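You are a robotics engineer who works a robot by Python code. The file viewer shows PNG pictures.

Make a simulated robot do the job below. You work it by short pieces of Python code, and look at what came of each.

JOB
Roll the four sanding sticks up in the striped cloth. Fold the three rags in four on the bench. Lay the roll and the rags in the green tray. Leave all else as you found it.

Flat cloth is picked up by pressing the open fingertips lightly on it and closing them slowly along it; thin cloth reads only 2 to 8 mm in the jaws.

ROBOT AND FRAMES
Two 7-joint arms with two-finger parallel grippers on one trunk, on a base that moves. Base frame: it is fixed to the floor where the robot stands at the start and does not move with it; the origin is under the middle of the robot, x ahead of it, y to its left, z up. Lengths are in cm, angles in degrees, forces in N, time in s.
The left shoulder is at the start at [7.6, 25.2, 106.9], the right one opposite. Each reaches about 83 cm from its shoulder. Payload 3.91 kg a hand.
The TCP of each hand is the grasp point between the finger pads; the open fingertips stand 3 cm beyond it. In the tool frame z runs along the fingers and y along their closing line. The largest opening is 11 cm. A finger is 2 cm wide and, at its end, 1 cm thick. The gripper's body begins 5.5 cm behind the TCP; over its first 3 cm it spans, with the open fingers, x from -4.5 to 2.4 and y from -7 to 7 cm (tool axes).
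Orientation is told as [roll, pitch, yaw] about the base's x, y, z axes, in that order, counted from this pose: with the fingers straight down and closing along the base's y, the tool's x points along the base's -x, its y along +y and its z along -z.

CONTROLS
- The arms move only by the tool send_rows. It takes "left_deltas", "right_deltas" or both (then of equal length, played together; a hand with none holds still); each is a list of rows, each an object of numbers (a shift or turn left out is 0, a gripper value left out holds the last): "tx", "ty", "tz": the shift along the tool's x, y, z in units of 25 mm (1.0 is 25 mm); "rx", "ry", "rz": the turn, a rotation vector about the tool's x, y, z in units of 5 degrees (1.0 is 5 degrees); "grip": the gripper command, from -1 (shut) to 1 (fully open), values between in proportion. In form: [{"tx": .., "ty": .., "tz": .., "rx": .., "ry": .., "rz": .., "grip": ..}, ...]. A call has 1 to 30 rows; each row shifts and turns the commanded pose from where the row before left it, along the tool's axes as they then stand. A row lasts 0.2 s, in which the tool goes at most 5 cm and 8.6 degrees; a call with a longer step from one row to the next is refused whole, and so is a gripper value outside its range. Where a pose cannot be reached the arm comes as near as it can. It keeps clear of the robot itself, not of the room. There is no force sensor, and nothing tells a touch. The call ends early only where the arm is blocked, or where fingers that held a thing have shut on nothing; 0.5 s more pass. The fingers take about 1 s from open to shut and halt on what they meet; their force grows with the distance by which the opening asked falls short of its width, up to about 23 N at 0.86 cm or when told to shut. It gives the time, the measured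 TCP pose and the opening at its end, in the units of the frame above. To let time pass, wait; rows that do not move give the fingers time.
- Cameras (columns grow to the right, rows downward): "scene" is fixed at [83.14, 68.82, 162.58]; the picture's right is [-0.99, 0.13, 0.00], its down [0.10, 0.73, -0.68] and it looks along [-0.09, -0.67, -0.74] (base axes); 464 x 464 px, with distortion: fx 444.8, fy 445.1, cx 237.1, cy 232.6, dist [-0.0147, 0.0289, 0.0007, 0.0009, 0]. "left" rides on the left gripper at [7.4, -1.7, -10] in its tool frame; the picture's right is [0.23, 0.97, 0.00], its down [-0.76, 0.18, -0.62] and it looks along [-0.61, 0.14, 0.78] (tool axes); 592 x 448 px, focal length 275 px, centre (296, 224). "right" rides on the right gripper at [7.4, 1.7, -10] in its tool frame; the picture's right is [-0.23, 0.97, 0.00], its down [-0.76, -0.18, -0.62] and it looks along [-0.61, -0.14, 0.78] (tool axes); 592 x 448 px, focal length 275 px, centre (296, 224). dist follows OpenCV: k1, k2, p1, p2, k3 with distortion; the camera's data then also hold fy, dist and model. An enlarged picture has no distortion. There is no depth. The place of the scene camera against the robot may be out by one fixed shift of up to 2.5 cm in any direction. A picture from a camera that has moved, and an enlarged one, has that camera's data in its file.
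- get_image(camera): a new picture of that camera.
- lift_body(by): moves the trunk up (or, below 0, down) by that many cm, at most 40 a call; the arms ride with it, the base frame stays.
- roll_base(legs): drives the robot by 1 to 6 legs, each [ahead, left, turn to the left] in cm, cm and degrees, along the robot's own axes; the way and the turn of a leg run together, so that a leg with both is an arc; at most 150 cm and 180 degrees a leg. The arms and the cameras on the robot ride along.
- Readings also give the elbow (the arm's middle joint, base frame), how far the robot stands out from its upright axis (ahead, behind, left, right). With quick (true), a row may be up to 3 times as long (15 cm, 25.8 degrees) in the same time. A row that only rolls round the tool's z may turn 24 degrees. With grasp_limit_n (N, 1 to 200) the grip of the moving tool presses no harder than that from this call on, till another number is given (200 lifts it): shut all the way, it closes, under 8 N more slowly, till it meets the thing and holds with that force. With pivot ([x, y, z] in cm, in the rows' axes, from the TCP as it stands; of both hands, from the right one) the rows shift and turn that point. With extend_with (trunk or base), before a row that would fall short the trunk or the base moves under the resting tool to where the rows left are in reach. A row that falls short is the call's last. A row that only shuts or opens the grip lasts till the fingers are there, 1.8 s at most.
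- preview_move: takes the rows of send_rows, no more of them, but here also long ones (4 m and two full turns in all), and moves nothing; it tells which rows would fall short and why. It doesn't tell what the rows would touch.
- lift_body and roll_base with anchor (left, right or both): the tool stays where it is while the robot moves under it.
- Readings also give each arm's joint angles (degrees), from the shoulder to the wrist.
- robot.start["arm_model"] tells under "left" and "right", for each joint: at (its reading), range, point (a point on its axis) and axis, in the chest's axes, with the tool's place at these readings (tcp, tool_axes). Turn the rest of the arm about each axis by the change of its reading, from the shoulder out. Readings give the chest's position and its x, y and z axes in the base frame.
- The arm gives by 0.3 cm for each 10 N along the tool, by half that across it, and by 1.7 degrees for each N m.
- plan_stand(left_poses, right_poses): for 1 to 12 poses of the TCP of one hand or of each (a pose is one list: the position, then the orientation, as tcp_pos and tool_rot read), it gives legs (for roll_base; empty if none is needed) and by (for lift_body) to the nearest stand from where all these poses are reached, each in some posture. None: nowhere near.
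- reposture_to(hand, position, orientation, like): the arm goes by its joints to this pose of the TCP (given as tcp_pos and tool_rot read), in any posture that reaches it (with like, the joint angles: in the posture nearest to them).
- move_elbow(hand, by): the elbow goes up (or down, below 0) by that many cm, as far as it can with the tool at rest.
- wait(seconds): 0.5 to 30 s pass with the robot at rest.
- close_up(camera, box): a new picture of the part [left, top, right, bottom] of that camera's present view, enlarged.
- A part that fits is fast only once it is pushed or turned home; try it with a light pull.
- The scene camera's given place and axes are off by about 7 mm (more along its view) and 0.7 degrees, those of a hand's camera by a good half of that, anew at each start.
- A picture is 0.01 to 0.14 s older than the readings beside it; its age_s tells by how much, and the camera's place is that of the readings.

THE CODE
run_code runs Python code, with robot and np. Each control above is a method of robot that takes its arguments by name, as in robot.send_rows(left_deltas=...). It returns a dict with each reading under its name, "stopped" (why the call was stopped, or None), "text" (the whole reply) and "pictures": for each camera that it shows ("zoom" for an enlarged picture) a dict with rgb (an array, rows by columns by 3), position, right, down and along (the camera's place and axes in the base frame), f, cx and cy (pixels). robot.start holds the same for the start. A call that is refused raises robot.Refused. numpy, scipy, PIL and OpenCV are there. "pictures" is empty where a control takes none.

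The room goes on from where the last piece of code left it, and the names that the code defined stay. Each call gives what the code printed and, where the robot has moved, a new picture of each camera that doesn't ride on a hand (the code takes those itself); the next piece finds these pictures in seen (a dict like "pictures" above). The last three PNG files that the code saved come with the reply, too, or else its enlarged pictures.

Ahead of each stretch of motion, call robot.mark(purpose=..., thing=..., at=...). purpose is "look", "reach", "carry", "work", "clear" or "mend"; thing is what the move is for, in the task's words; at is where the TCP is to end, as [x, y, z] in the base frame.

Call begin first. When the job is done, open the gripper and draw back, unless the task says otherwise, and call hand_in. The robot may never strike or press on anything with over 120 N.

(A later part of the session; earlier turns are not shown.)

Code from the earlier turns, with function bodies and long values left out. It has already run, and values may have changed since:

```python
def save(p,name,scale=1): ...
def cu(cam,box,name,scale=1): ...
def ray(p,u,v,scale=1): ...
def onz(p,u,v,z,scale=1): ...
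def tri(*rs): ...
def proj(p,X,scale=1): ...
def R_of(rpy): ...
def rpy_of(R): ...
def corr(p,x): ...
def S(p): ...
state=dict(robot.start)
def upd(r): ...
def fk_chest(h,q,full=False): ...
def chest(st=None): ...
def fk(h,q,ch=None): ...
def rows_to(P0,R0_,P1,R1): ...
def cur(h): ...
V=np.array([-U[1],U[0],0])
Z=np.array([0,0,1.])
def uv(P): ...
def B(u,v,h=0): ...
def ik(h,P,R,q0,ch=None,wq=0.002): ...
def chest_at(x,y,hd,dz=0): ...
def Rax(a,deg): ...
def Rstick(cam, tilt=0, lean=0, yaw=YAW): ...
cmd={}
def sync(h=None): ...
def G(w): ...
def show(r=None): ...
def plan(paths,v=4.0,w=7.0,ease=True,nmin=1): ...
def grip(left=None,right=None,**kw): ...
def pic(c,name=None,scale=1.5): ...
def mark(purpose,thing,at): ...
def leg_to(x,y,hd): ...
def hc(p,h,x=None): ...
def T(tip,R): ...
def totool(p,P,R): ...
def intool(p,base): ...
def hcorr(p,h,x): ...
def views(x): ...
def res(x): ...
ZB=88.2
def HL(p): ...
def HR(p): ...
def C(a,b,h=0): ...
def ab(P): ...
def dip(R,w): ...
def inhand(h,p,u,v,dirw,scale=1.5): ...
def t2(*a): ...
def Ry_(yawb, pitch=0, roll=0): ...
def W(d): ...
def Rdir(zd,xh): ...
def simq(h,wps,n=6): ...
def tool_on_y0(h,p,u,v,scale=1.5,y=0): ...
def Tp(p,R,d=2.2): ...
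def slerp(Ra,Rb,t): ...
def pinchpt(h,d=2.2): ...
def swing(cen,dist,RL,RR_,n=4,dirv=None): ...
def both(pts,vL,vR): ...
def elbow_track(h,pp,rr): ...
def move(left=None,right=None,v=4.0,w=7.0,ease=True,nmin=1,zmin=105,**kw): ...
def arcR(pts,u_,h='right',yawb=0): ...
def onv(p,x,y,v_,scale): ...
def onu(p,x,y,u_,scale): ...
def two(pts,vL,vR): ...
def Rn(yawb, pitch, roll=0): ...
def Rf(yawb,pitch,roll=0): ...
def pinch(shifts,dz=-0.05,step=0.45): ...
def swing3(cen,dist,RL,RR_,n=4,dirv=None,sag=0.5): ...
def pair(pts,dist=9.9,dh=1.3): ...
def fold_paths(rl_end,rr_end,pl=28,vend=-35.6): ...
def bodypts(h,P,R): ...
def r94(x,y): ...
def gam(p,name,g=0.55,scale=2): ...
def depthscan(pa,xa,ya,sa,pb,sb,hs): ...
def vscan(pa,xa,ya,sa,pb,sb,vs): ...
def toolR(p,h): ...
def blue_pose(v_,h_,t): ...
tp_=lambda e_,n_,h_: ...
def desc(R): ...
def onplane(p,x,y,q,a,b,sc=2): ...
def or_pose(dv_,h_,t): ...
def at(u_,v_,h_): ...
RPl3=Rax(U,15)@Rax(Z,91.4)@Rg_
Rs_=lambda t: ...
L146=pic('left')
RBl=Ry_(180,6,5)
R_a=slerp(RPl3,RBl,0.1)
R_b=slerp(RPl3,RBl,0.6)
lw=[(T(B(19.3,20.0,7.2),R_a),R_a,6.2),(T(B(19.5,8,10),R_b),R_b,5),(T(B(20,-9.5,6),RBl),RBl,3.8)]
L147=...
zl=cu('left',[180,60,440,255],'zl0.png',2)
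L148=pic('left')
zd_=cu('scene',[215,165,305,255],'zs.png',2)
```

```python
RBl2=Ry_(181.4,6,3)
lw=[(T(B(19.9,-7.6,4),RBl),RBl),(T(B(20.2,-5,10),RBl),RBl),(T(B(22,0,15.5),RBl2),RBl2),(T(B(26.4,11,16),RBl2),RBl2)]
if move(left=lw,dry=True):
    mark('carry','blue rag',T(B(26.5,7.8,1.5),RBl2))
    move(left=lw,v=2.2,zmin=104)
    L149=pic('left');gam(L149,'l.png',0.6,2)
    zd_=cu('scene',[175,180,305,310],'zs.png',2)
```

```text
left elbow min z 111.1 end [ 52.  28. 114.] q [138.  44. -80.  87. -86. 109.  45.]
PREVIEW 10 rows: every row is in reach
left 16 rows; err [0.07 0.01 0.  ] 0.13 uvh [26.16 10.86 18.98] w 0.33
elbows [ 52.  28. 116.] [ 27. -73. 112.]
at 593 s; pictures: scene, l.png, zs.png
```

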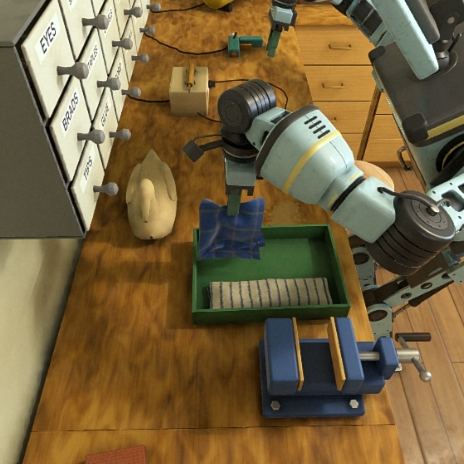

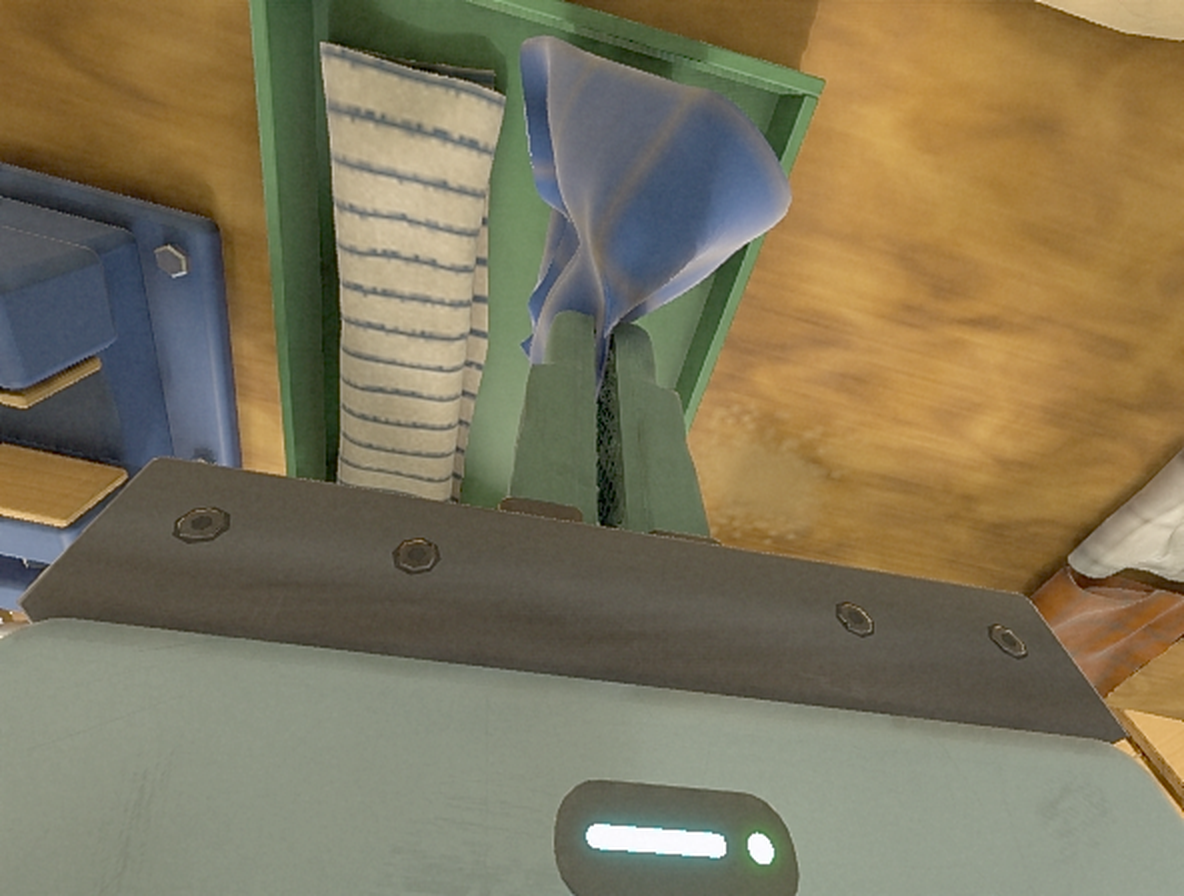

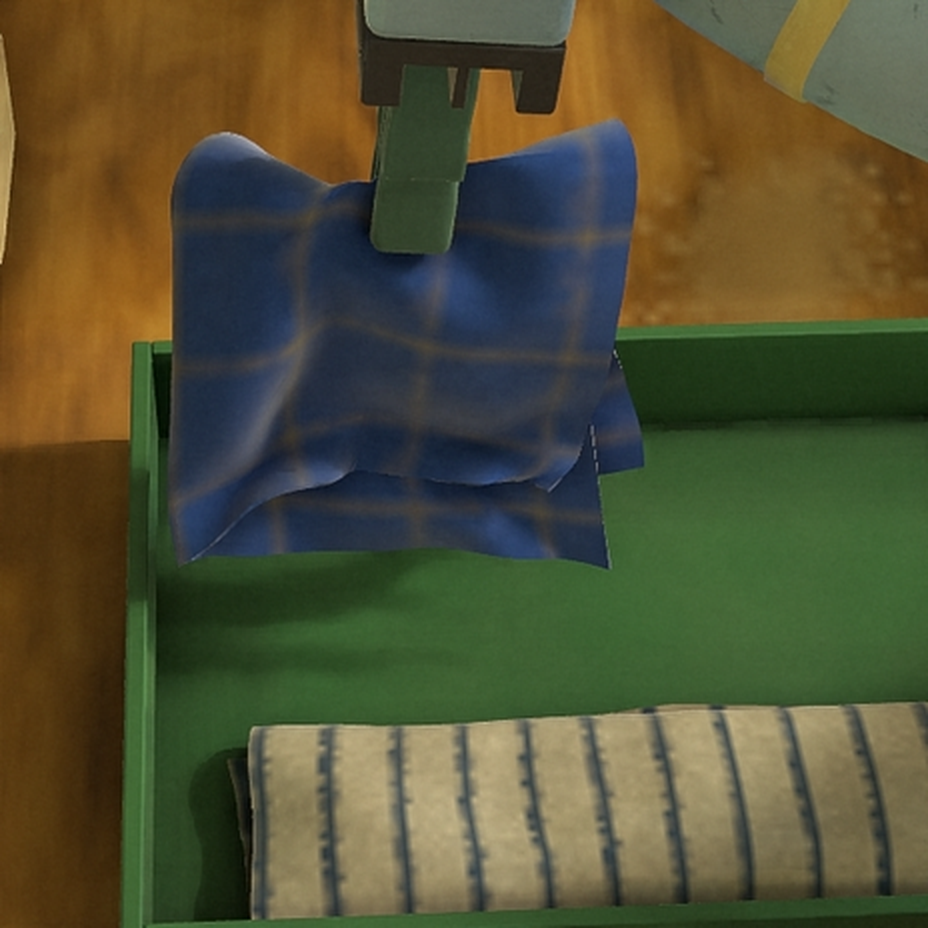

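```python
print(t2(ray(S(zd_),610,569,2),ray(HL(L149),522,348,2)),t2(ray(S(zd_),185,563,2),ray(HL(L149),522,45,2)))
for vv in (9,11,13): print(vv,[onv(S(zd_),*xy,vv,2).round(1).tolist() for xy in [(185,563),(400,550),(610,569),(643,466),(172,210),(632,140)]])
print('far wall',[uv(onz(HL(L149),*xy,ZB+4.3,2)).round(2).tolist() for xy in [(805,95),(560,25)]])
print('roll',[uv(onz(HL(L149),*xy,ZB+hh,2)).round(2).tolist() for xy,hh in [((505,97),1.5),((478,230),1.5),((455,500),1.5),((488,300),0.5),((462,500),0.5),((321,42),1.5),((340,480),1.5)]])
print(state['left_gripper_width'])
```

```text
(array([20.77, 13.51,  4.29]), [0.13, 0.13]) (array([32.63, 15.37,  7.25]), [0.0, 0.0])
9 [[33.2, 9.0, -0.6], [26.6, 9.0, -0.1], [20.1, 9.0, -1.2], [19.4, 9.0, 3.7], [32.8, 9.0, 14.6], [20.4, 9.0, 17.0]]
11 [[33.0, 11.0, 1.8], [26.6, 11.0, 2.3], [20.3, 11.0, 1.3], [19.6, 11.0, 6.0], [32.6, 11.0, 16.6], [20.7, 11.0, 18.9]]
13 [[32.8, 13.0, 4.3], [26.7, 13.0, 4.8], [20.6, 13.0, 3.8], [19.9, 13.0, 8.3], [32.5, 13.0, 18.6], [20.9, 13.0, 20.8]]
far wall [[33.93, 4.92, 4.3], [33.66, 14.54, 4.3]]
roll [[30.85, 16.55, 1.5], [25.13, 16.89, 1.5], [8.29, 15.95, 1.5], [21.49, 16.02, 0.5], [7.58, 15.63, 0.5], [30.83, 24.31, 1.5], [7.91, 23.24, 1.5]]
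0.33
at 593 s; pictures: none, as the robot has not moved
```

```python
RBl3=Ry_(181.4,6,0);RBl4=Ry_(181.4,6,-4)
lw=[(T(B(26.4,14.6,15.6),RBl2),RBl2),(T(B(26.4,14.2,12.8),RBl2),RBl2),(T(B(26.4,12,8.6),RBl3),RBl3),(T(B(26.5,9.7,4.6),RBl4),RBl4)]
move(left=lw,v=1.5,zmin=104)
L150=pic('left');gam(L150,'l.png',0.6,2)
zd_=cu('scene',[175,200,285,310],'zs.png',2)
```

```text
left 13 rows; err [ 0.04 -0.01  0.01] 0.21 uvh [26.23  9.9   7.59] w 0.33
elbows [ 51.  30. 111.] [ 27. -73. 112.]
at 597 s; pictures: scene, l.png, zs.png
```

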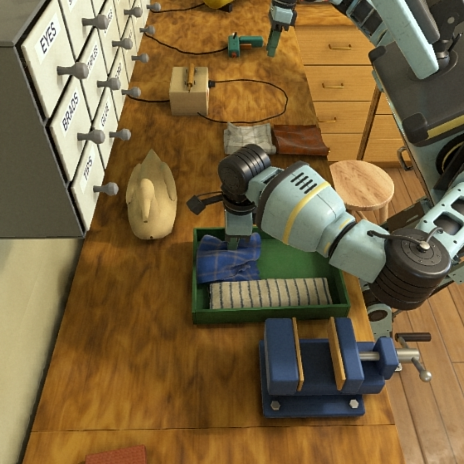

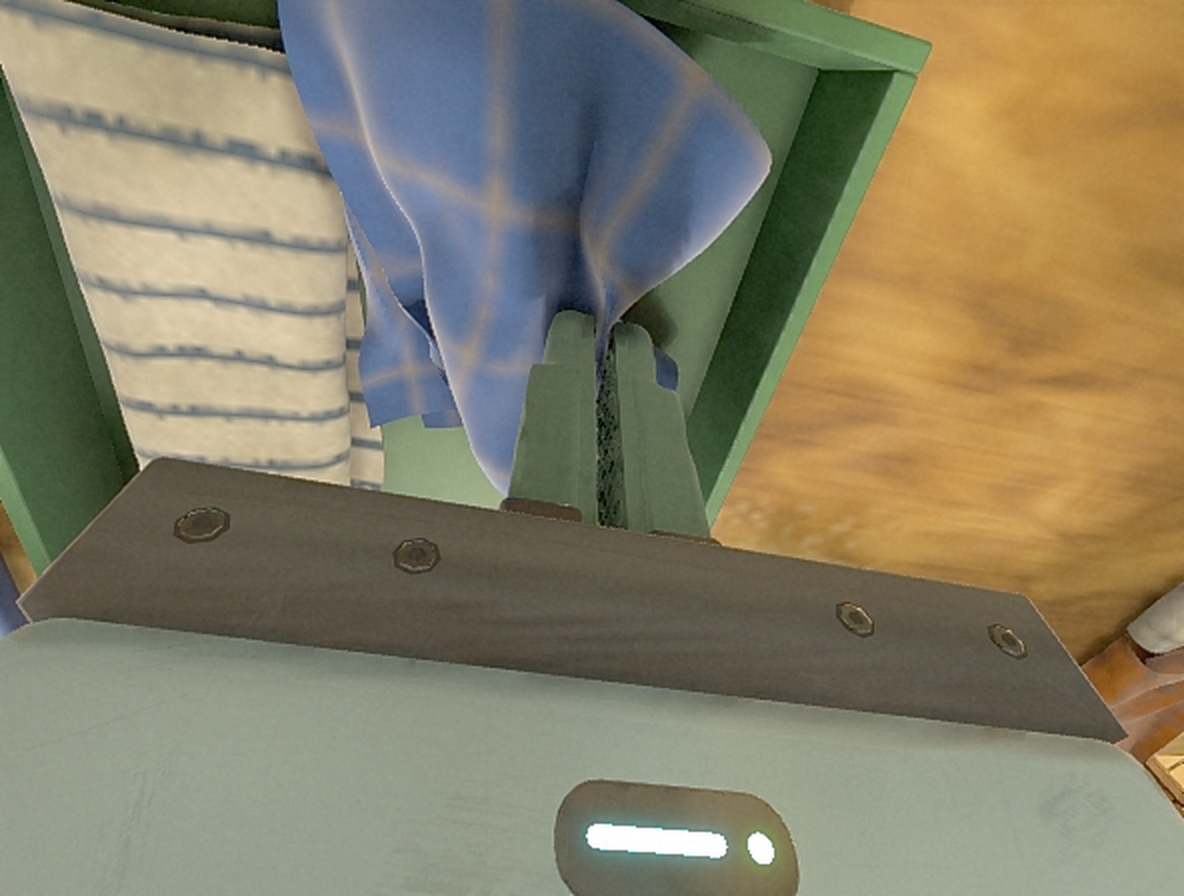

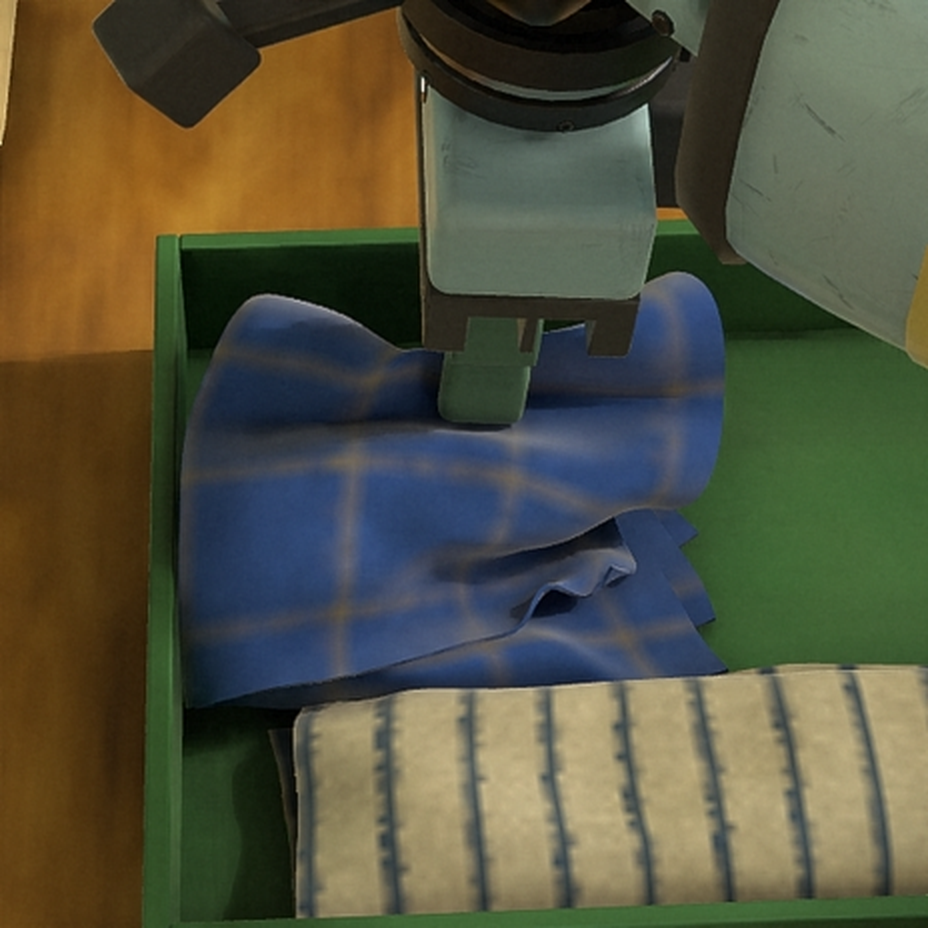

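```python
z2=cu('scene',[230,228,280,288],'zs.png',2);gam(z2,'zs.png',0.55,2)
zl=cu('left',[160,120,360,270],'zl.png',2);gam(zl,'zl.png',0.55,2)
print([uv(onz(S(zd_),*xy,ZB+0.7,2)).round(1).tolist() for xy in [(727,670),(715,622),(698,538),(635,570),(190,706)]])
print([uv(onz(HL(L150),*xy,ZB+0.7,2)).round(1).tolist() for xy in [(371,428),(424,428),(677,388)]])
```

```text
[[20.5, 15.8, 0.7], [20.7, 14.3, 0.7], [20.9, 11.6, 0.7], [22.6, 12.6, 0.7], [33.6, 16.6, 0.7]]
[[20.3, 16.1, 0.7], [20.7, 14.3, 0.7], [24.0, 5.7, 0.7]]
at 597 s; pictures: zs.png, zl.png
```

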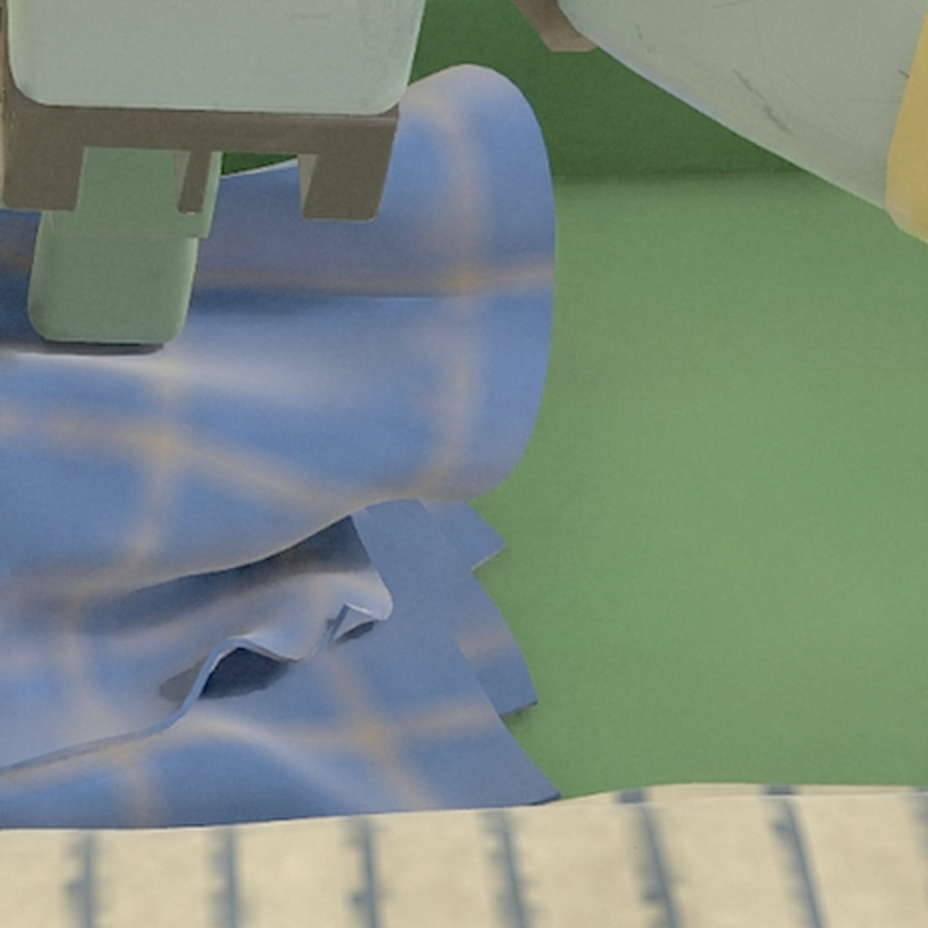

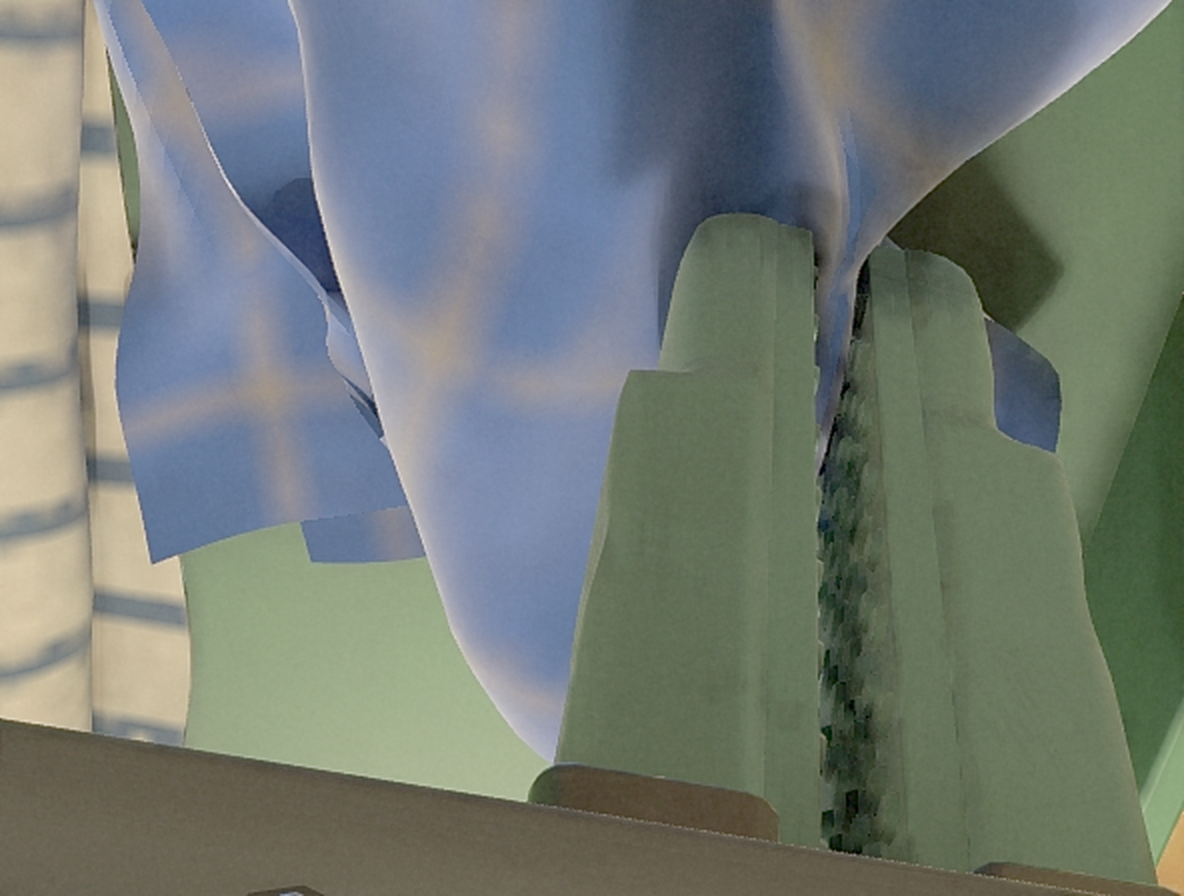

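```python
RBu=Rax(Z,1.4)@Rstick(1,6,0)
print(desc(RBu),desc(cmd['left'][1]))
Rc_=cmd['left'][1]
lw=[(T(B(26.2,11.3,10),slerp(Rc_,RBu,0.03)),slerp(Rc_,RBu,0.03)),(T(B(23.5,11.6,16),slerp(Rc_,RBu,0.35)),slerp(Rc_,RBu,0.35)),(T(B(15,11.5,15.5),RBu),RBu)]
RBu2=Rax(Z,1.4)@Rstick(1,10,0)
lw2=[(T(B(15.5,11.5,11.5),RBu),RBu),(T(B(19.5,11.6,7.5),RBu),RBu),(T(B(24.5,11.7,4.5),RBu2),RBu2),(T(B(30.2,11.8,1.7),RBu2),RBu2)]
if move(left=lw+lw2,dry=True):
    mark('mend','blue rag',lw[-1][0])
    move(left=lw,v=2.2,w=7,zmin=104)
    L151=pic('left');gam(L151,'l.png',0.6,2)
    zd_=cu('scene',[220,170,350,300],'zs.png',2);gam(zd_,'zs.png',0.7,2)
```

```text
('z', array([ 0.1 ,  0.  , -0.99]), 'x', array([-0.02,  1.  ,  0.  ])) ('z', array([ 0.1 , -0.07, -0.99]), 'x', array([0.99, 0.02, 0.1 ]))
left elbow min z 111.1 end [ 52.  29. 111.] q [133.  48. -98.  90. -90.  83. 133.]
PREVIEW 22 rows: every row is in reach
left 18 rows; err [ 0.03  0.03 -0.  ] 0.22 uvh [14.71 11.53 18.48] w 0.33
elbows [ 45.  35. 116.] [ 27. -73. 112.]
at 601 s; pictures: scene, l.png, zs.png
```

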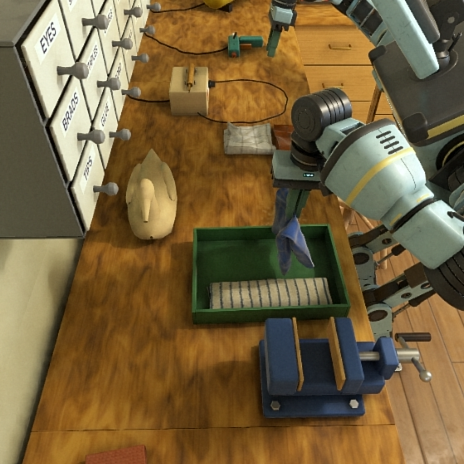

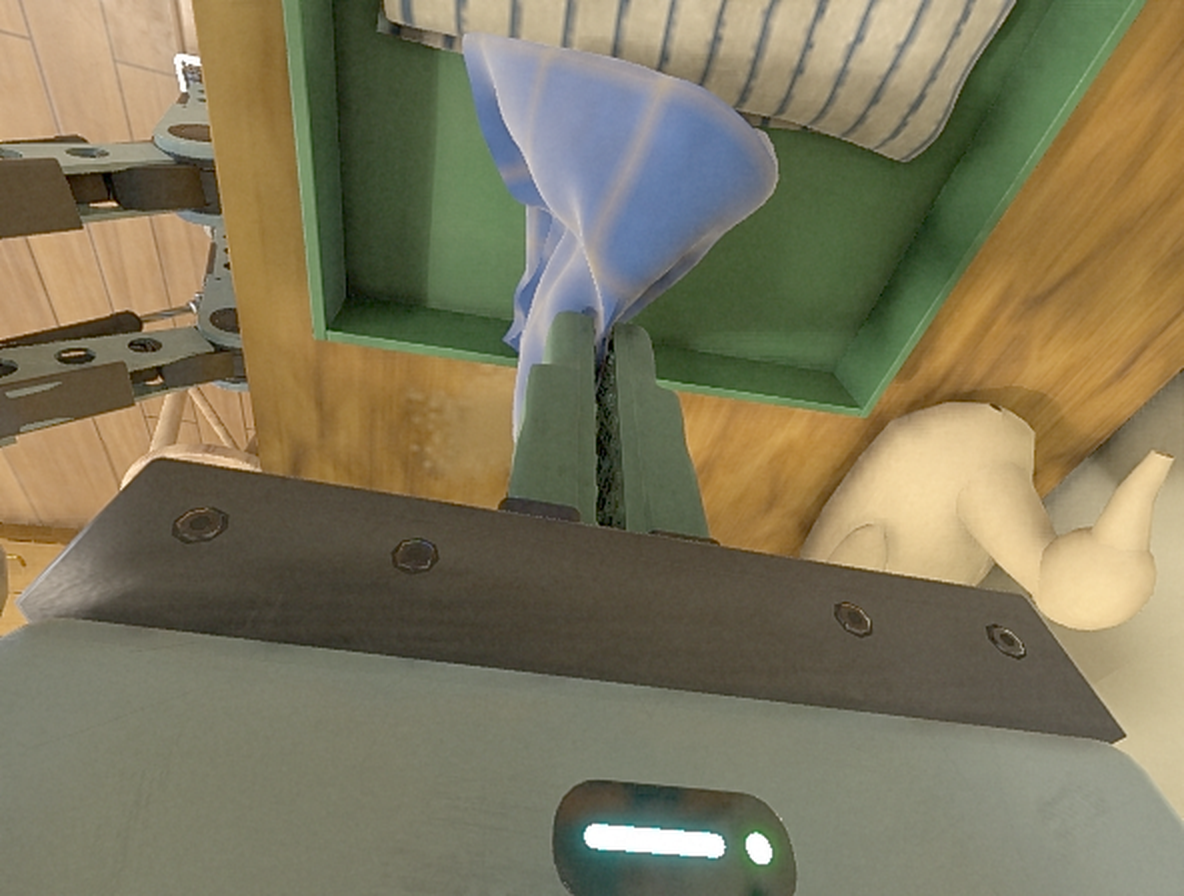

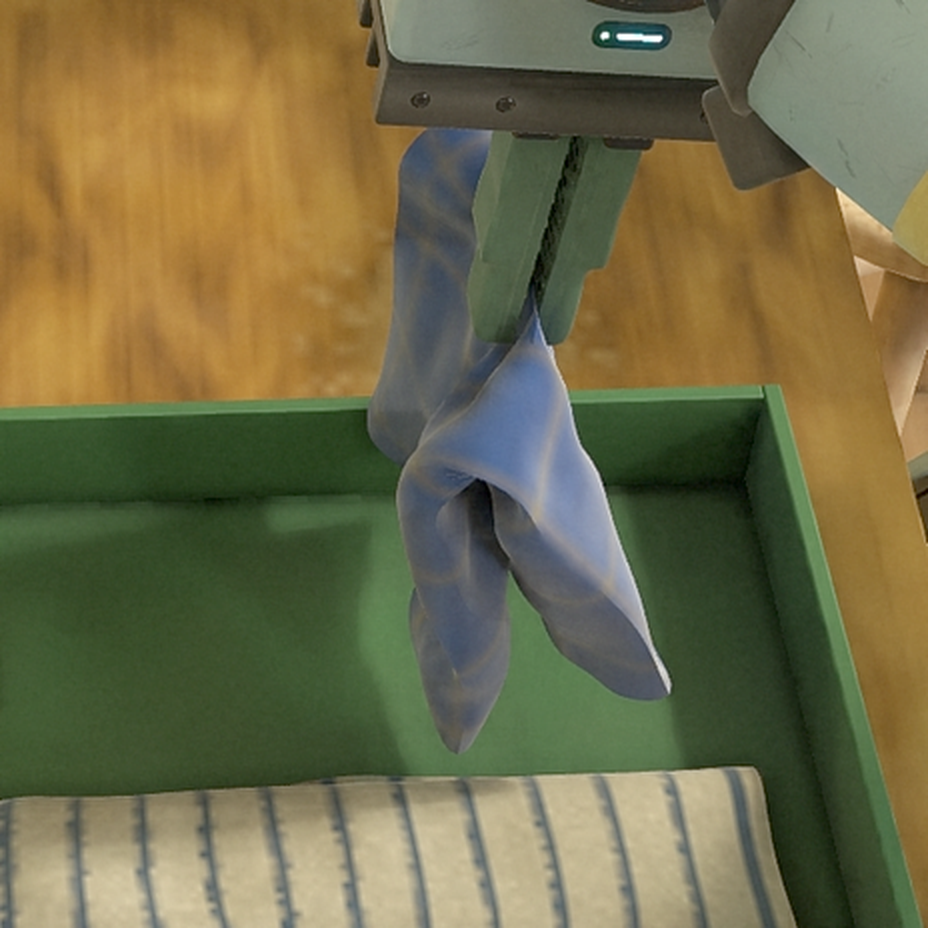

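```python
print('top half closed corner',t2(ray(S(zd_),668,692,2),ray(HL(L151),465,36,2)))
for vv in (15,16,17,18): print(vv,[onv(S(zd_),*xy,vv,2).round(1).tolist() for xy in [(458,752),(668,695),(398,495)]])
for vv in (4.5,5.5,6.5): print(vv,[onv(S(zd_),*xy,vv,2).round(1).tolist() for xy in [(372,430),(400,460),(402,160)]])
for hh in (3,4,5): print(hh,uv(onz(HL(L151),505,341,ZB+hh,2)).round(1))
```

```text
top half closed corner (array([10.36, 16.7 ,  5.84]), [0.02, 0.02])
15 [[15.6, 15.0, 0.9], [9.8, 15.0, 3.5], [18.2, 15.0, 12.3]]
16 [[15.8, 16.0, 2.3], [10.1, 16.0, 4.8], [18.4, 16.0, 13.5]]
17 [[16.1, 17.0, 3.6], [10.5, 17.0, 6.1], [18.6, 17.0, 14.6]]
18 [[16.3, 18.0, 5.0], [10.8, 18.0, 7.4], [18.7, 18.0, 15.7]]
4.5 [[17.5, 4.5, 3.5], [16.5, 4.5, 2.1], [17.4, 4.5, 14.7]]
5.5 [[17.6, 5.5, 4.5], [16.7, 5.5, 3.2], [17.6, 5.5, 15.6]]
6.5 [[17.8, 6.5, 5.6], [16.8, 6.5, 4.3], [17.7, 6.5, 16.5]]
3 [13.4  4.5  3. ]
4 [13.4  5.1  4. ]
5 [13.3  5.6  5. ]
at 601 s; pictures: none, as the robot has not moved
```

```python
lw=[(T(B(12.5,11.4,13.4),RBu),RBu),(T(B(14.5,11.45,11.3),RBu),RBu),(T(B(19,11.6,7.8),RBu),RBu),(T(B(24.5,11.7,4.7),RBu2),RBu2),(T(B(28.6,11.8,3.0),RBu2),RBu2)]
mark('carry','blue rag',T(B(30.2,11.8,1.7),RBu2))
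move(left=lw,v=1.6,w=7,zmin=104)
L152=pic('left');gam(L152,'l.png',0.6,2)
zd_=cu('scene',[175,200,295,320],'zs.png',2);gam(zd_,'zs.png',0.7,2)
```

```text
left 17 rows; err [-0.02  0.04 -0.06] 0.37 uvh [28.06 11.82  5.89] w 0.33
elbows [ 51.  30. 112.] [ 27. -73. 112.]
at 605 s; pictures: scene, l.png, zs.png
```

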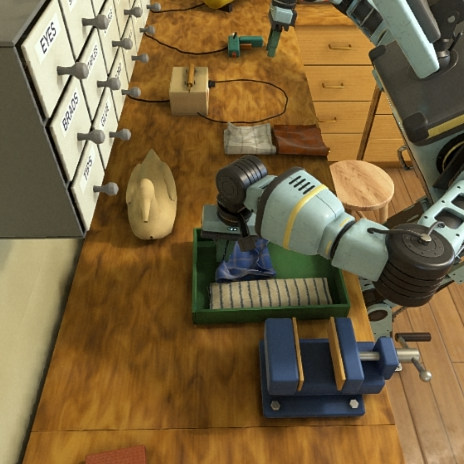

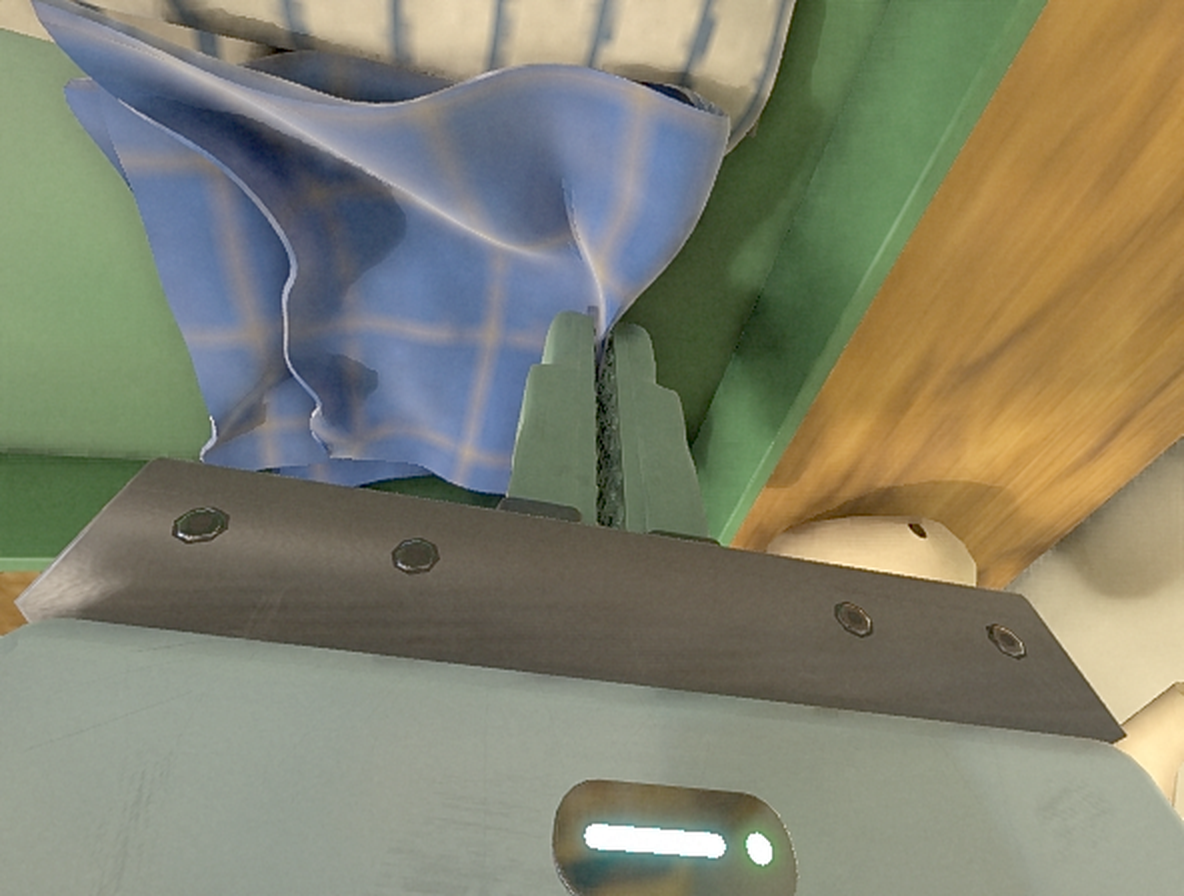

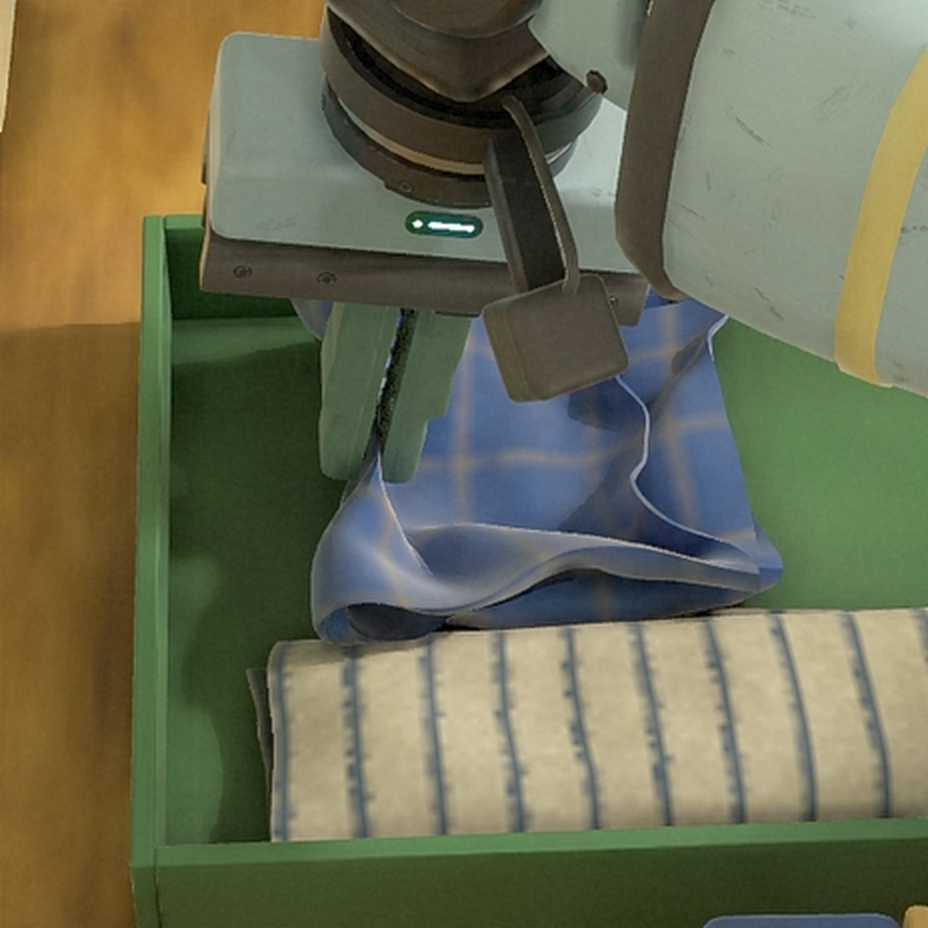

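```python
print([uv(onz(HL(L152),*xy,ZB+0.7,2)).round(1).tolist() for xy in [(203,460),(160,270),(66,88),(330,455),(420,465)]],'wall',[uv(onz(HL(L152),*xy,ZB+0.45,2)).round(1).tolist() for xy in [(10,453),(150,459),(697,440),(850,80)]])
move(left=[(T(B(30.2,11.9,2.1),RBu2),RBu2),(T(B(30.9,11.9,1.7),RBu2),RBu2)],v=1.2,zmin=104)
mark('clear','blue rag',T(B(30,11.9,8),RBu2))
move(left=[(T(B(30.4,11.9,1.8),RBu2),RBu2,2.4)],nmin=4,ease=False,zmin=104)
L153=pic('left');gam(L153,'l.png',0.6,2)
zd_=cu('scene',[175,200,295,320],'zs.png',2);gam(zd_,'zs.png',0.7,2)
```

```text
[[17.7, 4.8, 0.7], [17.8, 11.1, 0.7], [16.9, 14.8, 0.7], [21.4, 5.4, 0.7], [24.3, 5.2, 0.7]] wall [[12.6, 4.3, 0.5], [16.2, 4.5, 0.5], [34.1, 7.3, 0.5], [33.7, 18.9, 0.5]]
left 5 rows; err [ 0.06  0.06 -0.  ] 0.37 uvh [30.43 11.96  4.65] w 0.33
elbows [ 52.  29. 111.] [ 27. -73. 112.]
left 4 rows; err [-0.01 -0.   -0.04] 0.36 uvh [29.87 11.88  4.71] w 2.44
elbows [ 52.  29. 111.] [ 27. -73. 112.]
at 607 s; pictures: scene, l.png, zs.png
```

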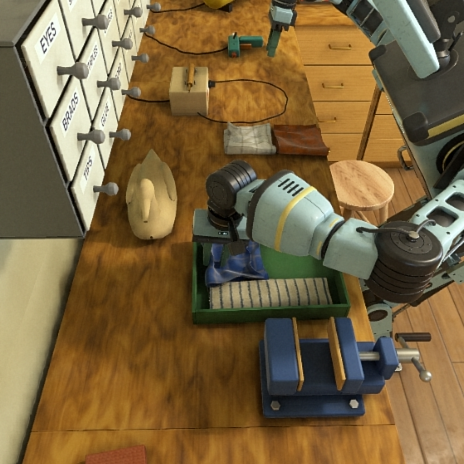

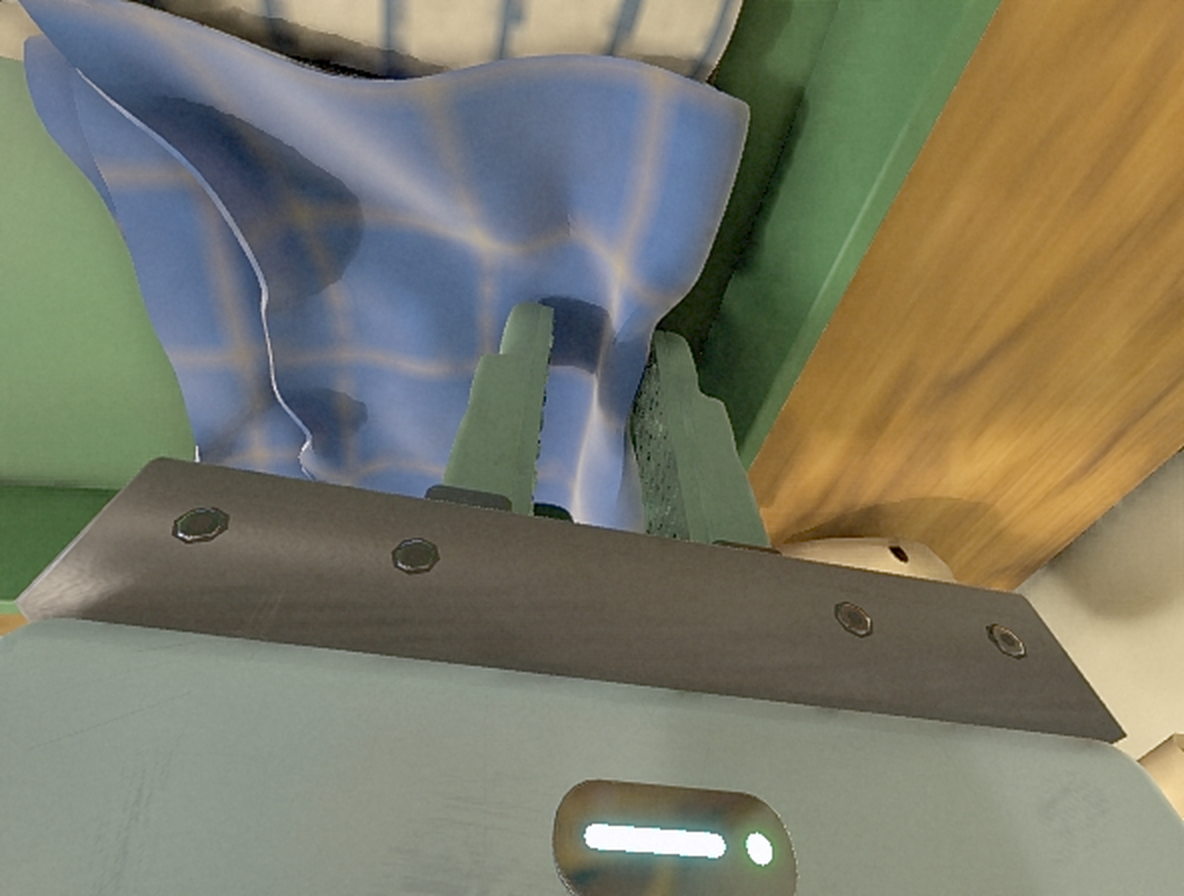

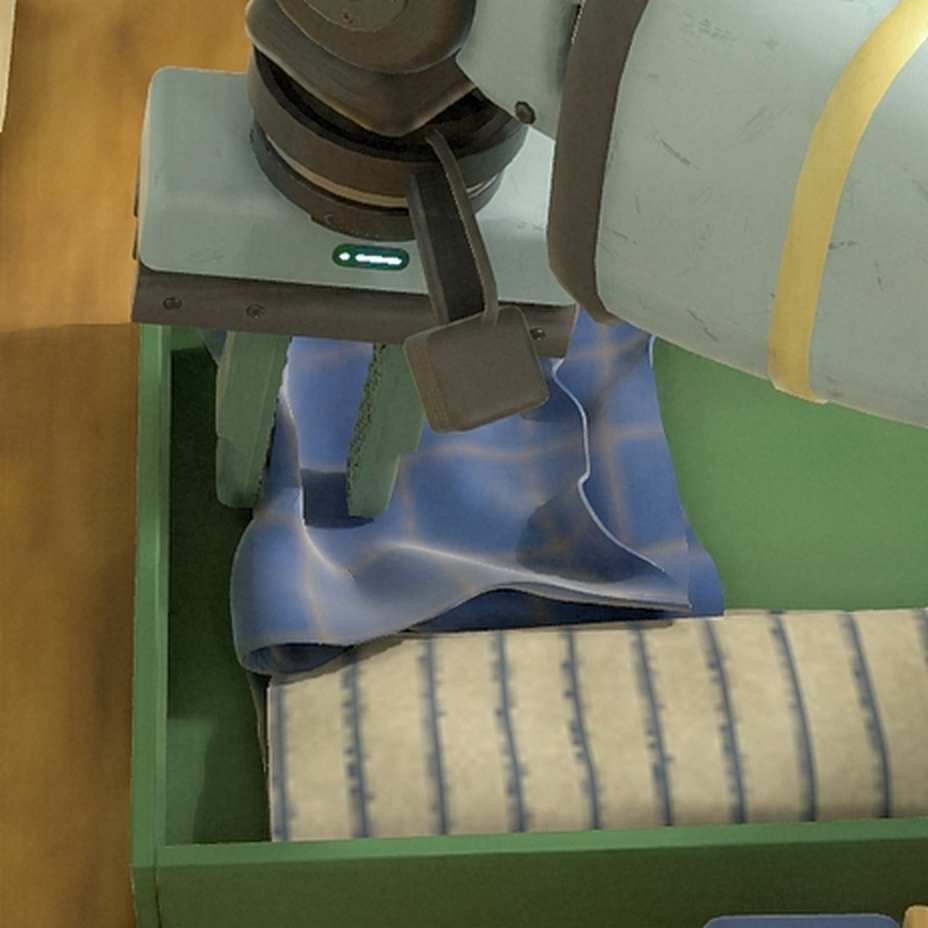

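```python
RSt=Ry_(181.4,15,0)
Rc_=cmd['left'][1]
lw=[(T(B(30.2,11.9,5.5),slerp(Rc_,RSt,0.03)),slerp(Rc_,RSt,0.03),2.6),(T(B(28.3,10.2,7),RSt),RSt,4.5)]
mark('work','blue rag',T(B(18.5,10,1.8),RSt))
move(left=lw,v=2.2,w=7.5,zmin=104)
L154=pic('left');gam(L154,'l.png',0.6,2)
zd_=cu('scene',[185,215,275,305],'zs.png',2);gam(zd_,'zs.png',0.7,2)
```

```text
left 16 rows; err [ 0.05 -0.01  0.02] 0.28 uvh [27.57 10.2   9.92] w 4.33
elbows [ 50.  30. 113.] [ 27. -73. 112.]
at 611 s; pictures: scene, l.png, zs.png
```

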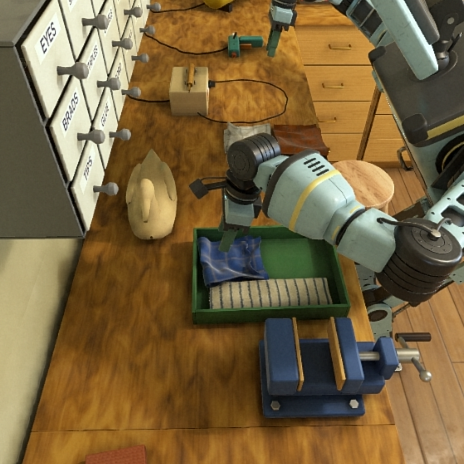

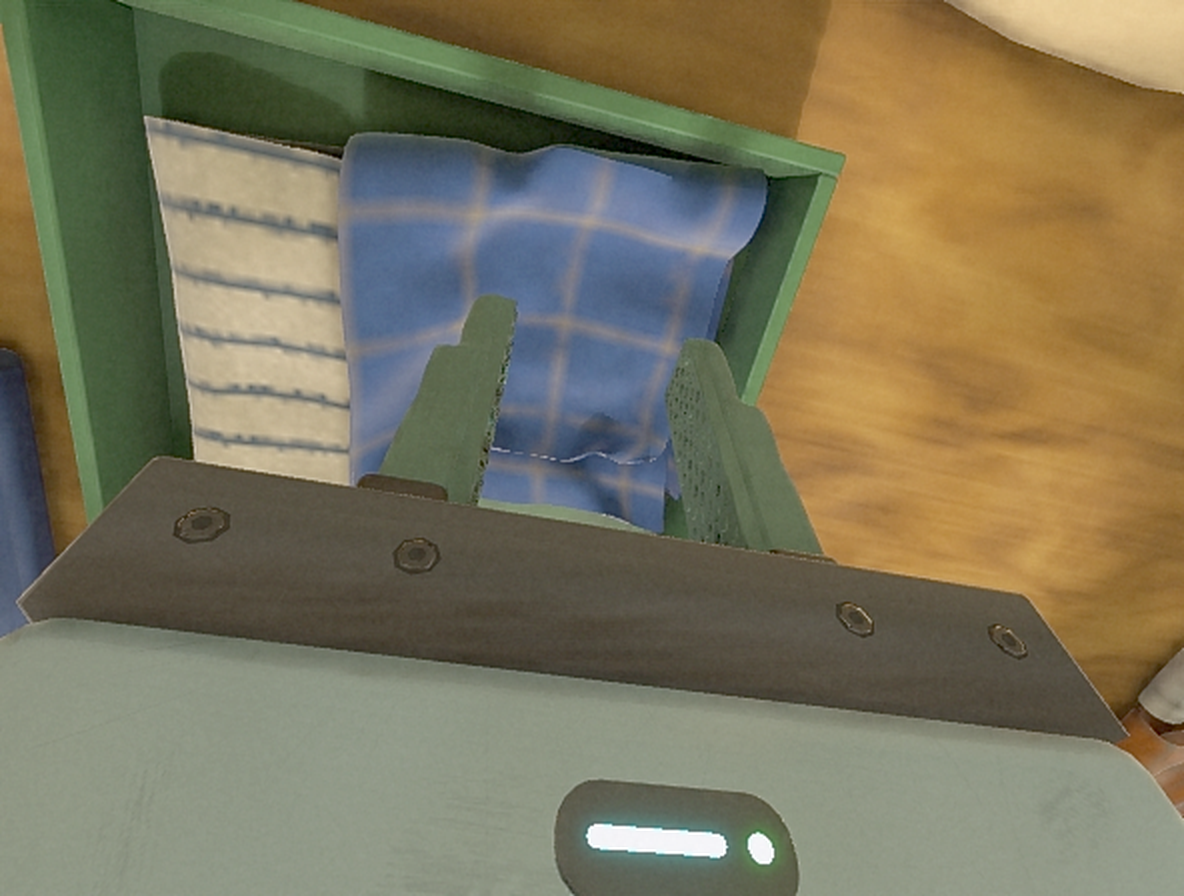

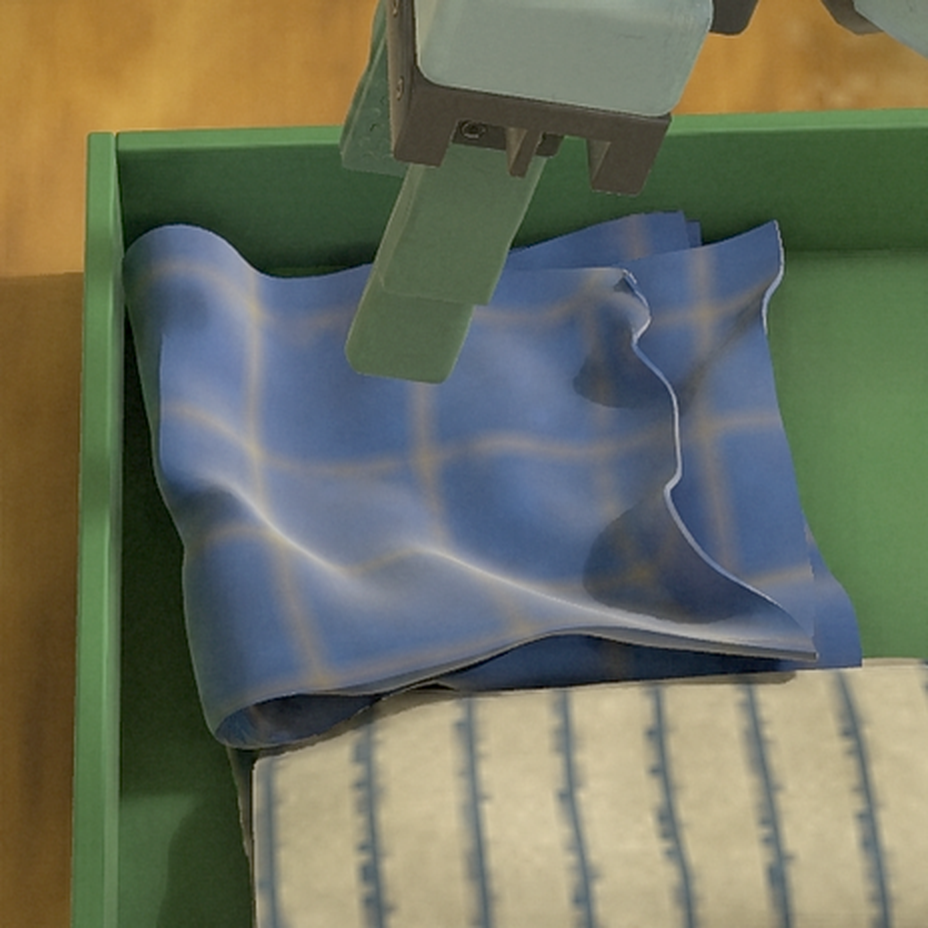

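```python
print([t2(ray(S(zd_),*a,2),ray(HL(L154),*b,2)) for a,b in [((625,270),(663,452)),((777,222),(663,532)),((420,470),(565,322)),((258,460),(588,222))]])
lw=[(T(B(27.0,8.7,3.2),RSt),RSt,2.8),(T(B(25.6,8.4,1.7),RSt),RSt,2.6),(T(B(23,8.3,1.55),RSt),RSt),(T(B(20.3,8.3,1.55),RSt),RSt)]
move(left=lw,v=1.2,zmin=104)
L155=pic('left');gam(L155,'l.png',0.6,2)
zd_=cu('scene',[185,215,275,305],'zs.png',2);gam(zd_,'zs.png',0.7,2)
```

```text
[(array([23.38,  5.78,  1.28]), [0.1, 0.1]), (array([20.04,  4.86,  1.76]), [0.05, 0.05]), (array([27.69, 10.85,  0.99]), [0.07, 0.07]), (array([31.11, 10.84,  1.34]), [0.01, 0.01])]
left 12 rows; err [-0.07 -0.02 -0.04] 0.17 uvh [19.46  8.27  4.41] w 2.44
elbows [ 48.  34. 111.] [ 27. -73. 112.]
at 614 s; pictures: scene, l.png, zs.png
```

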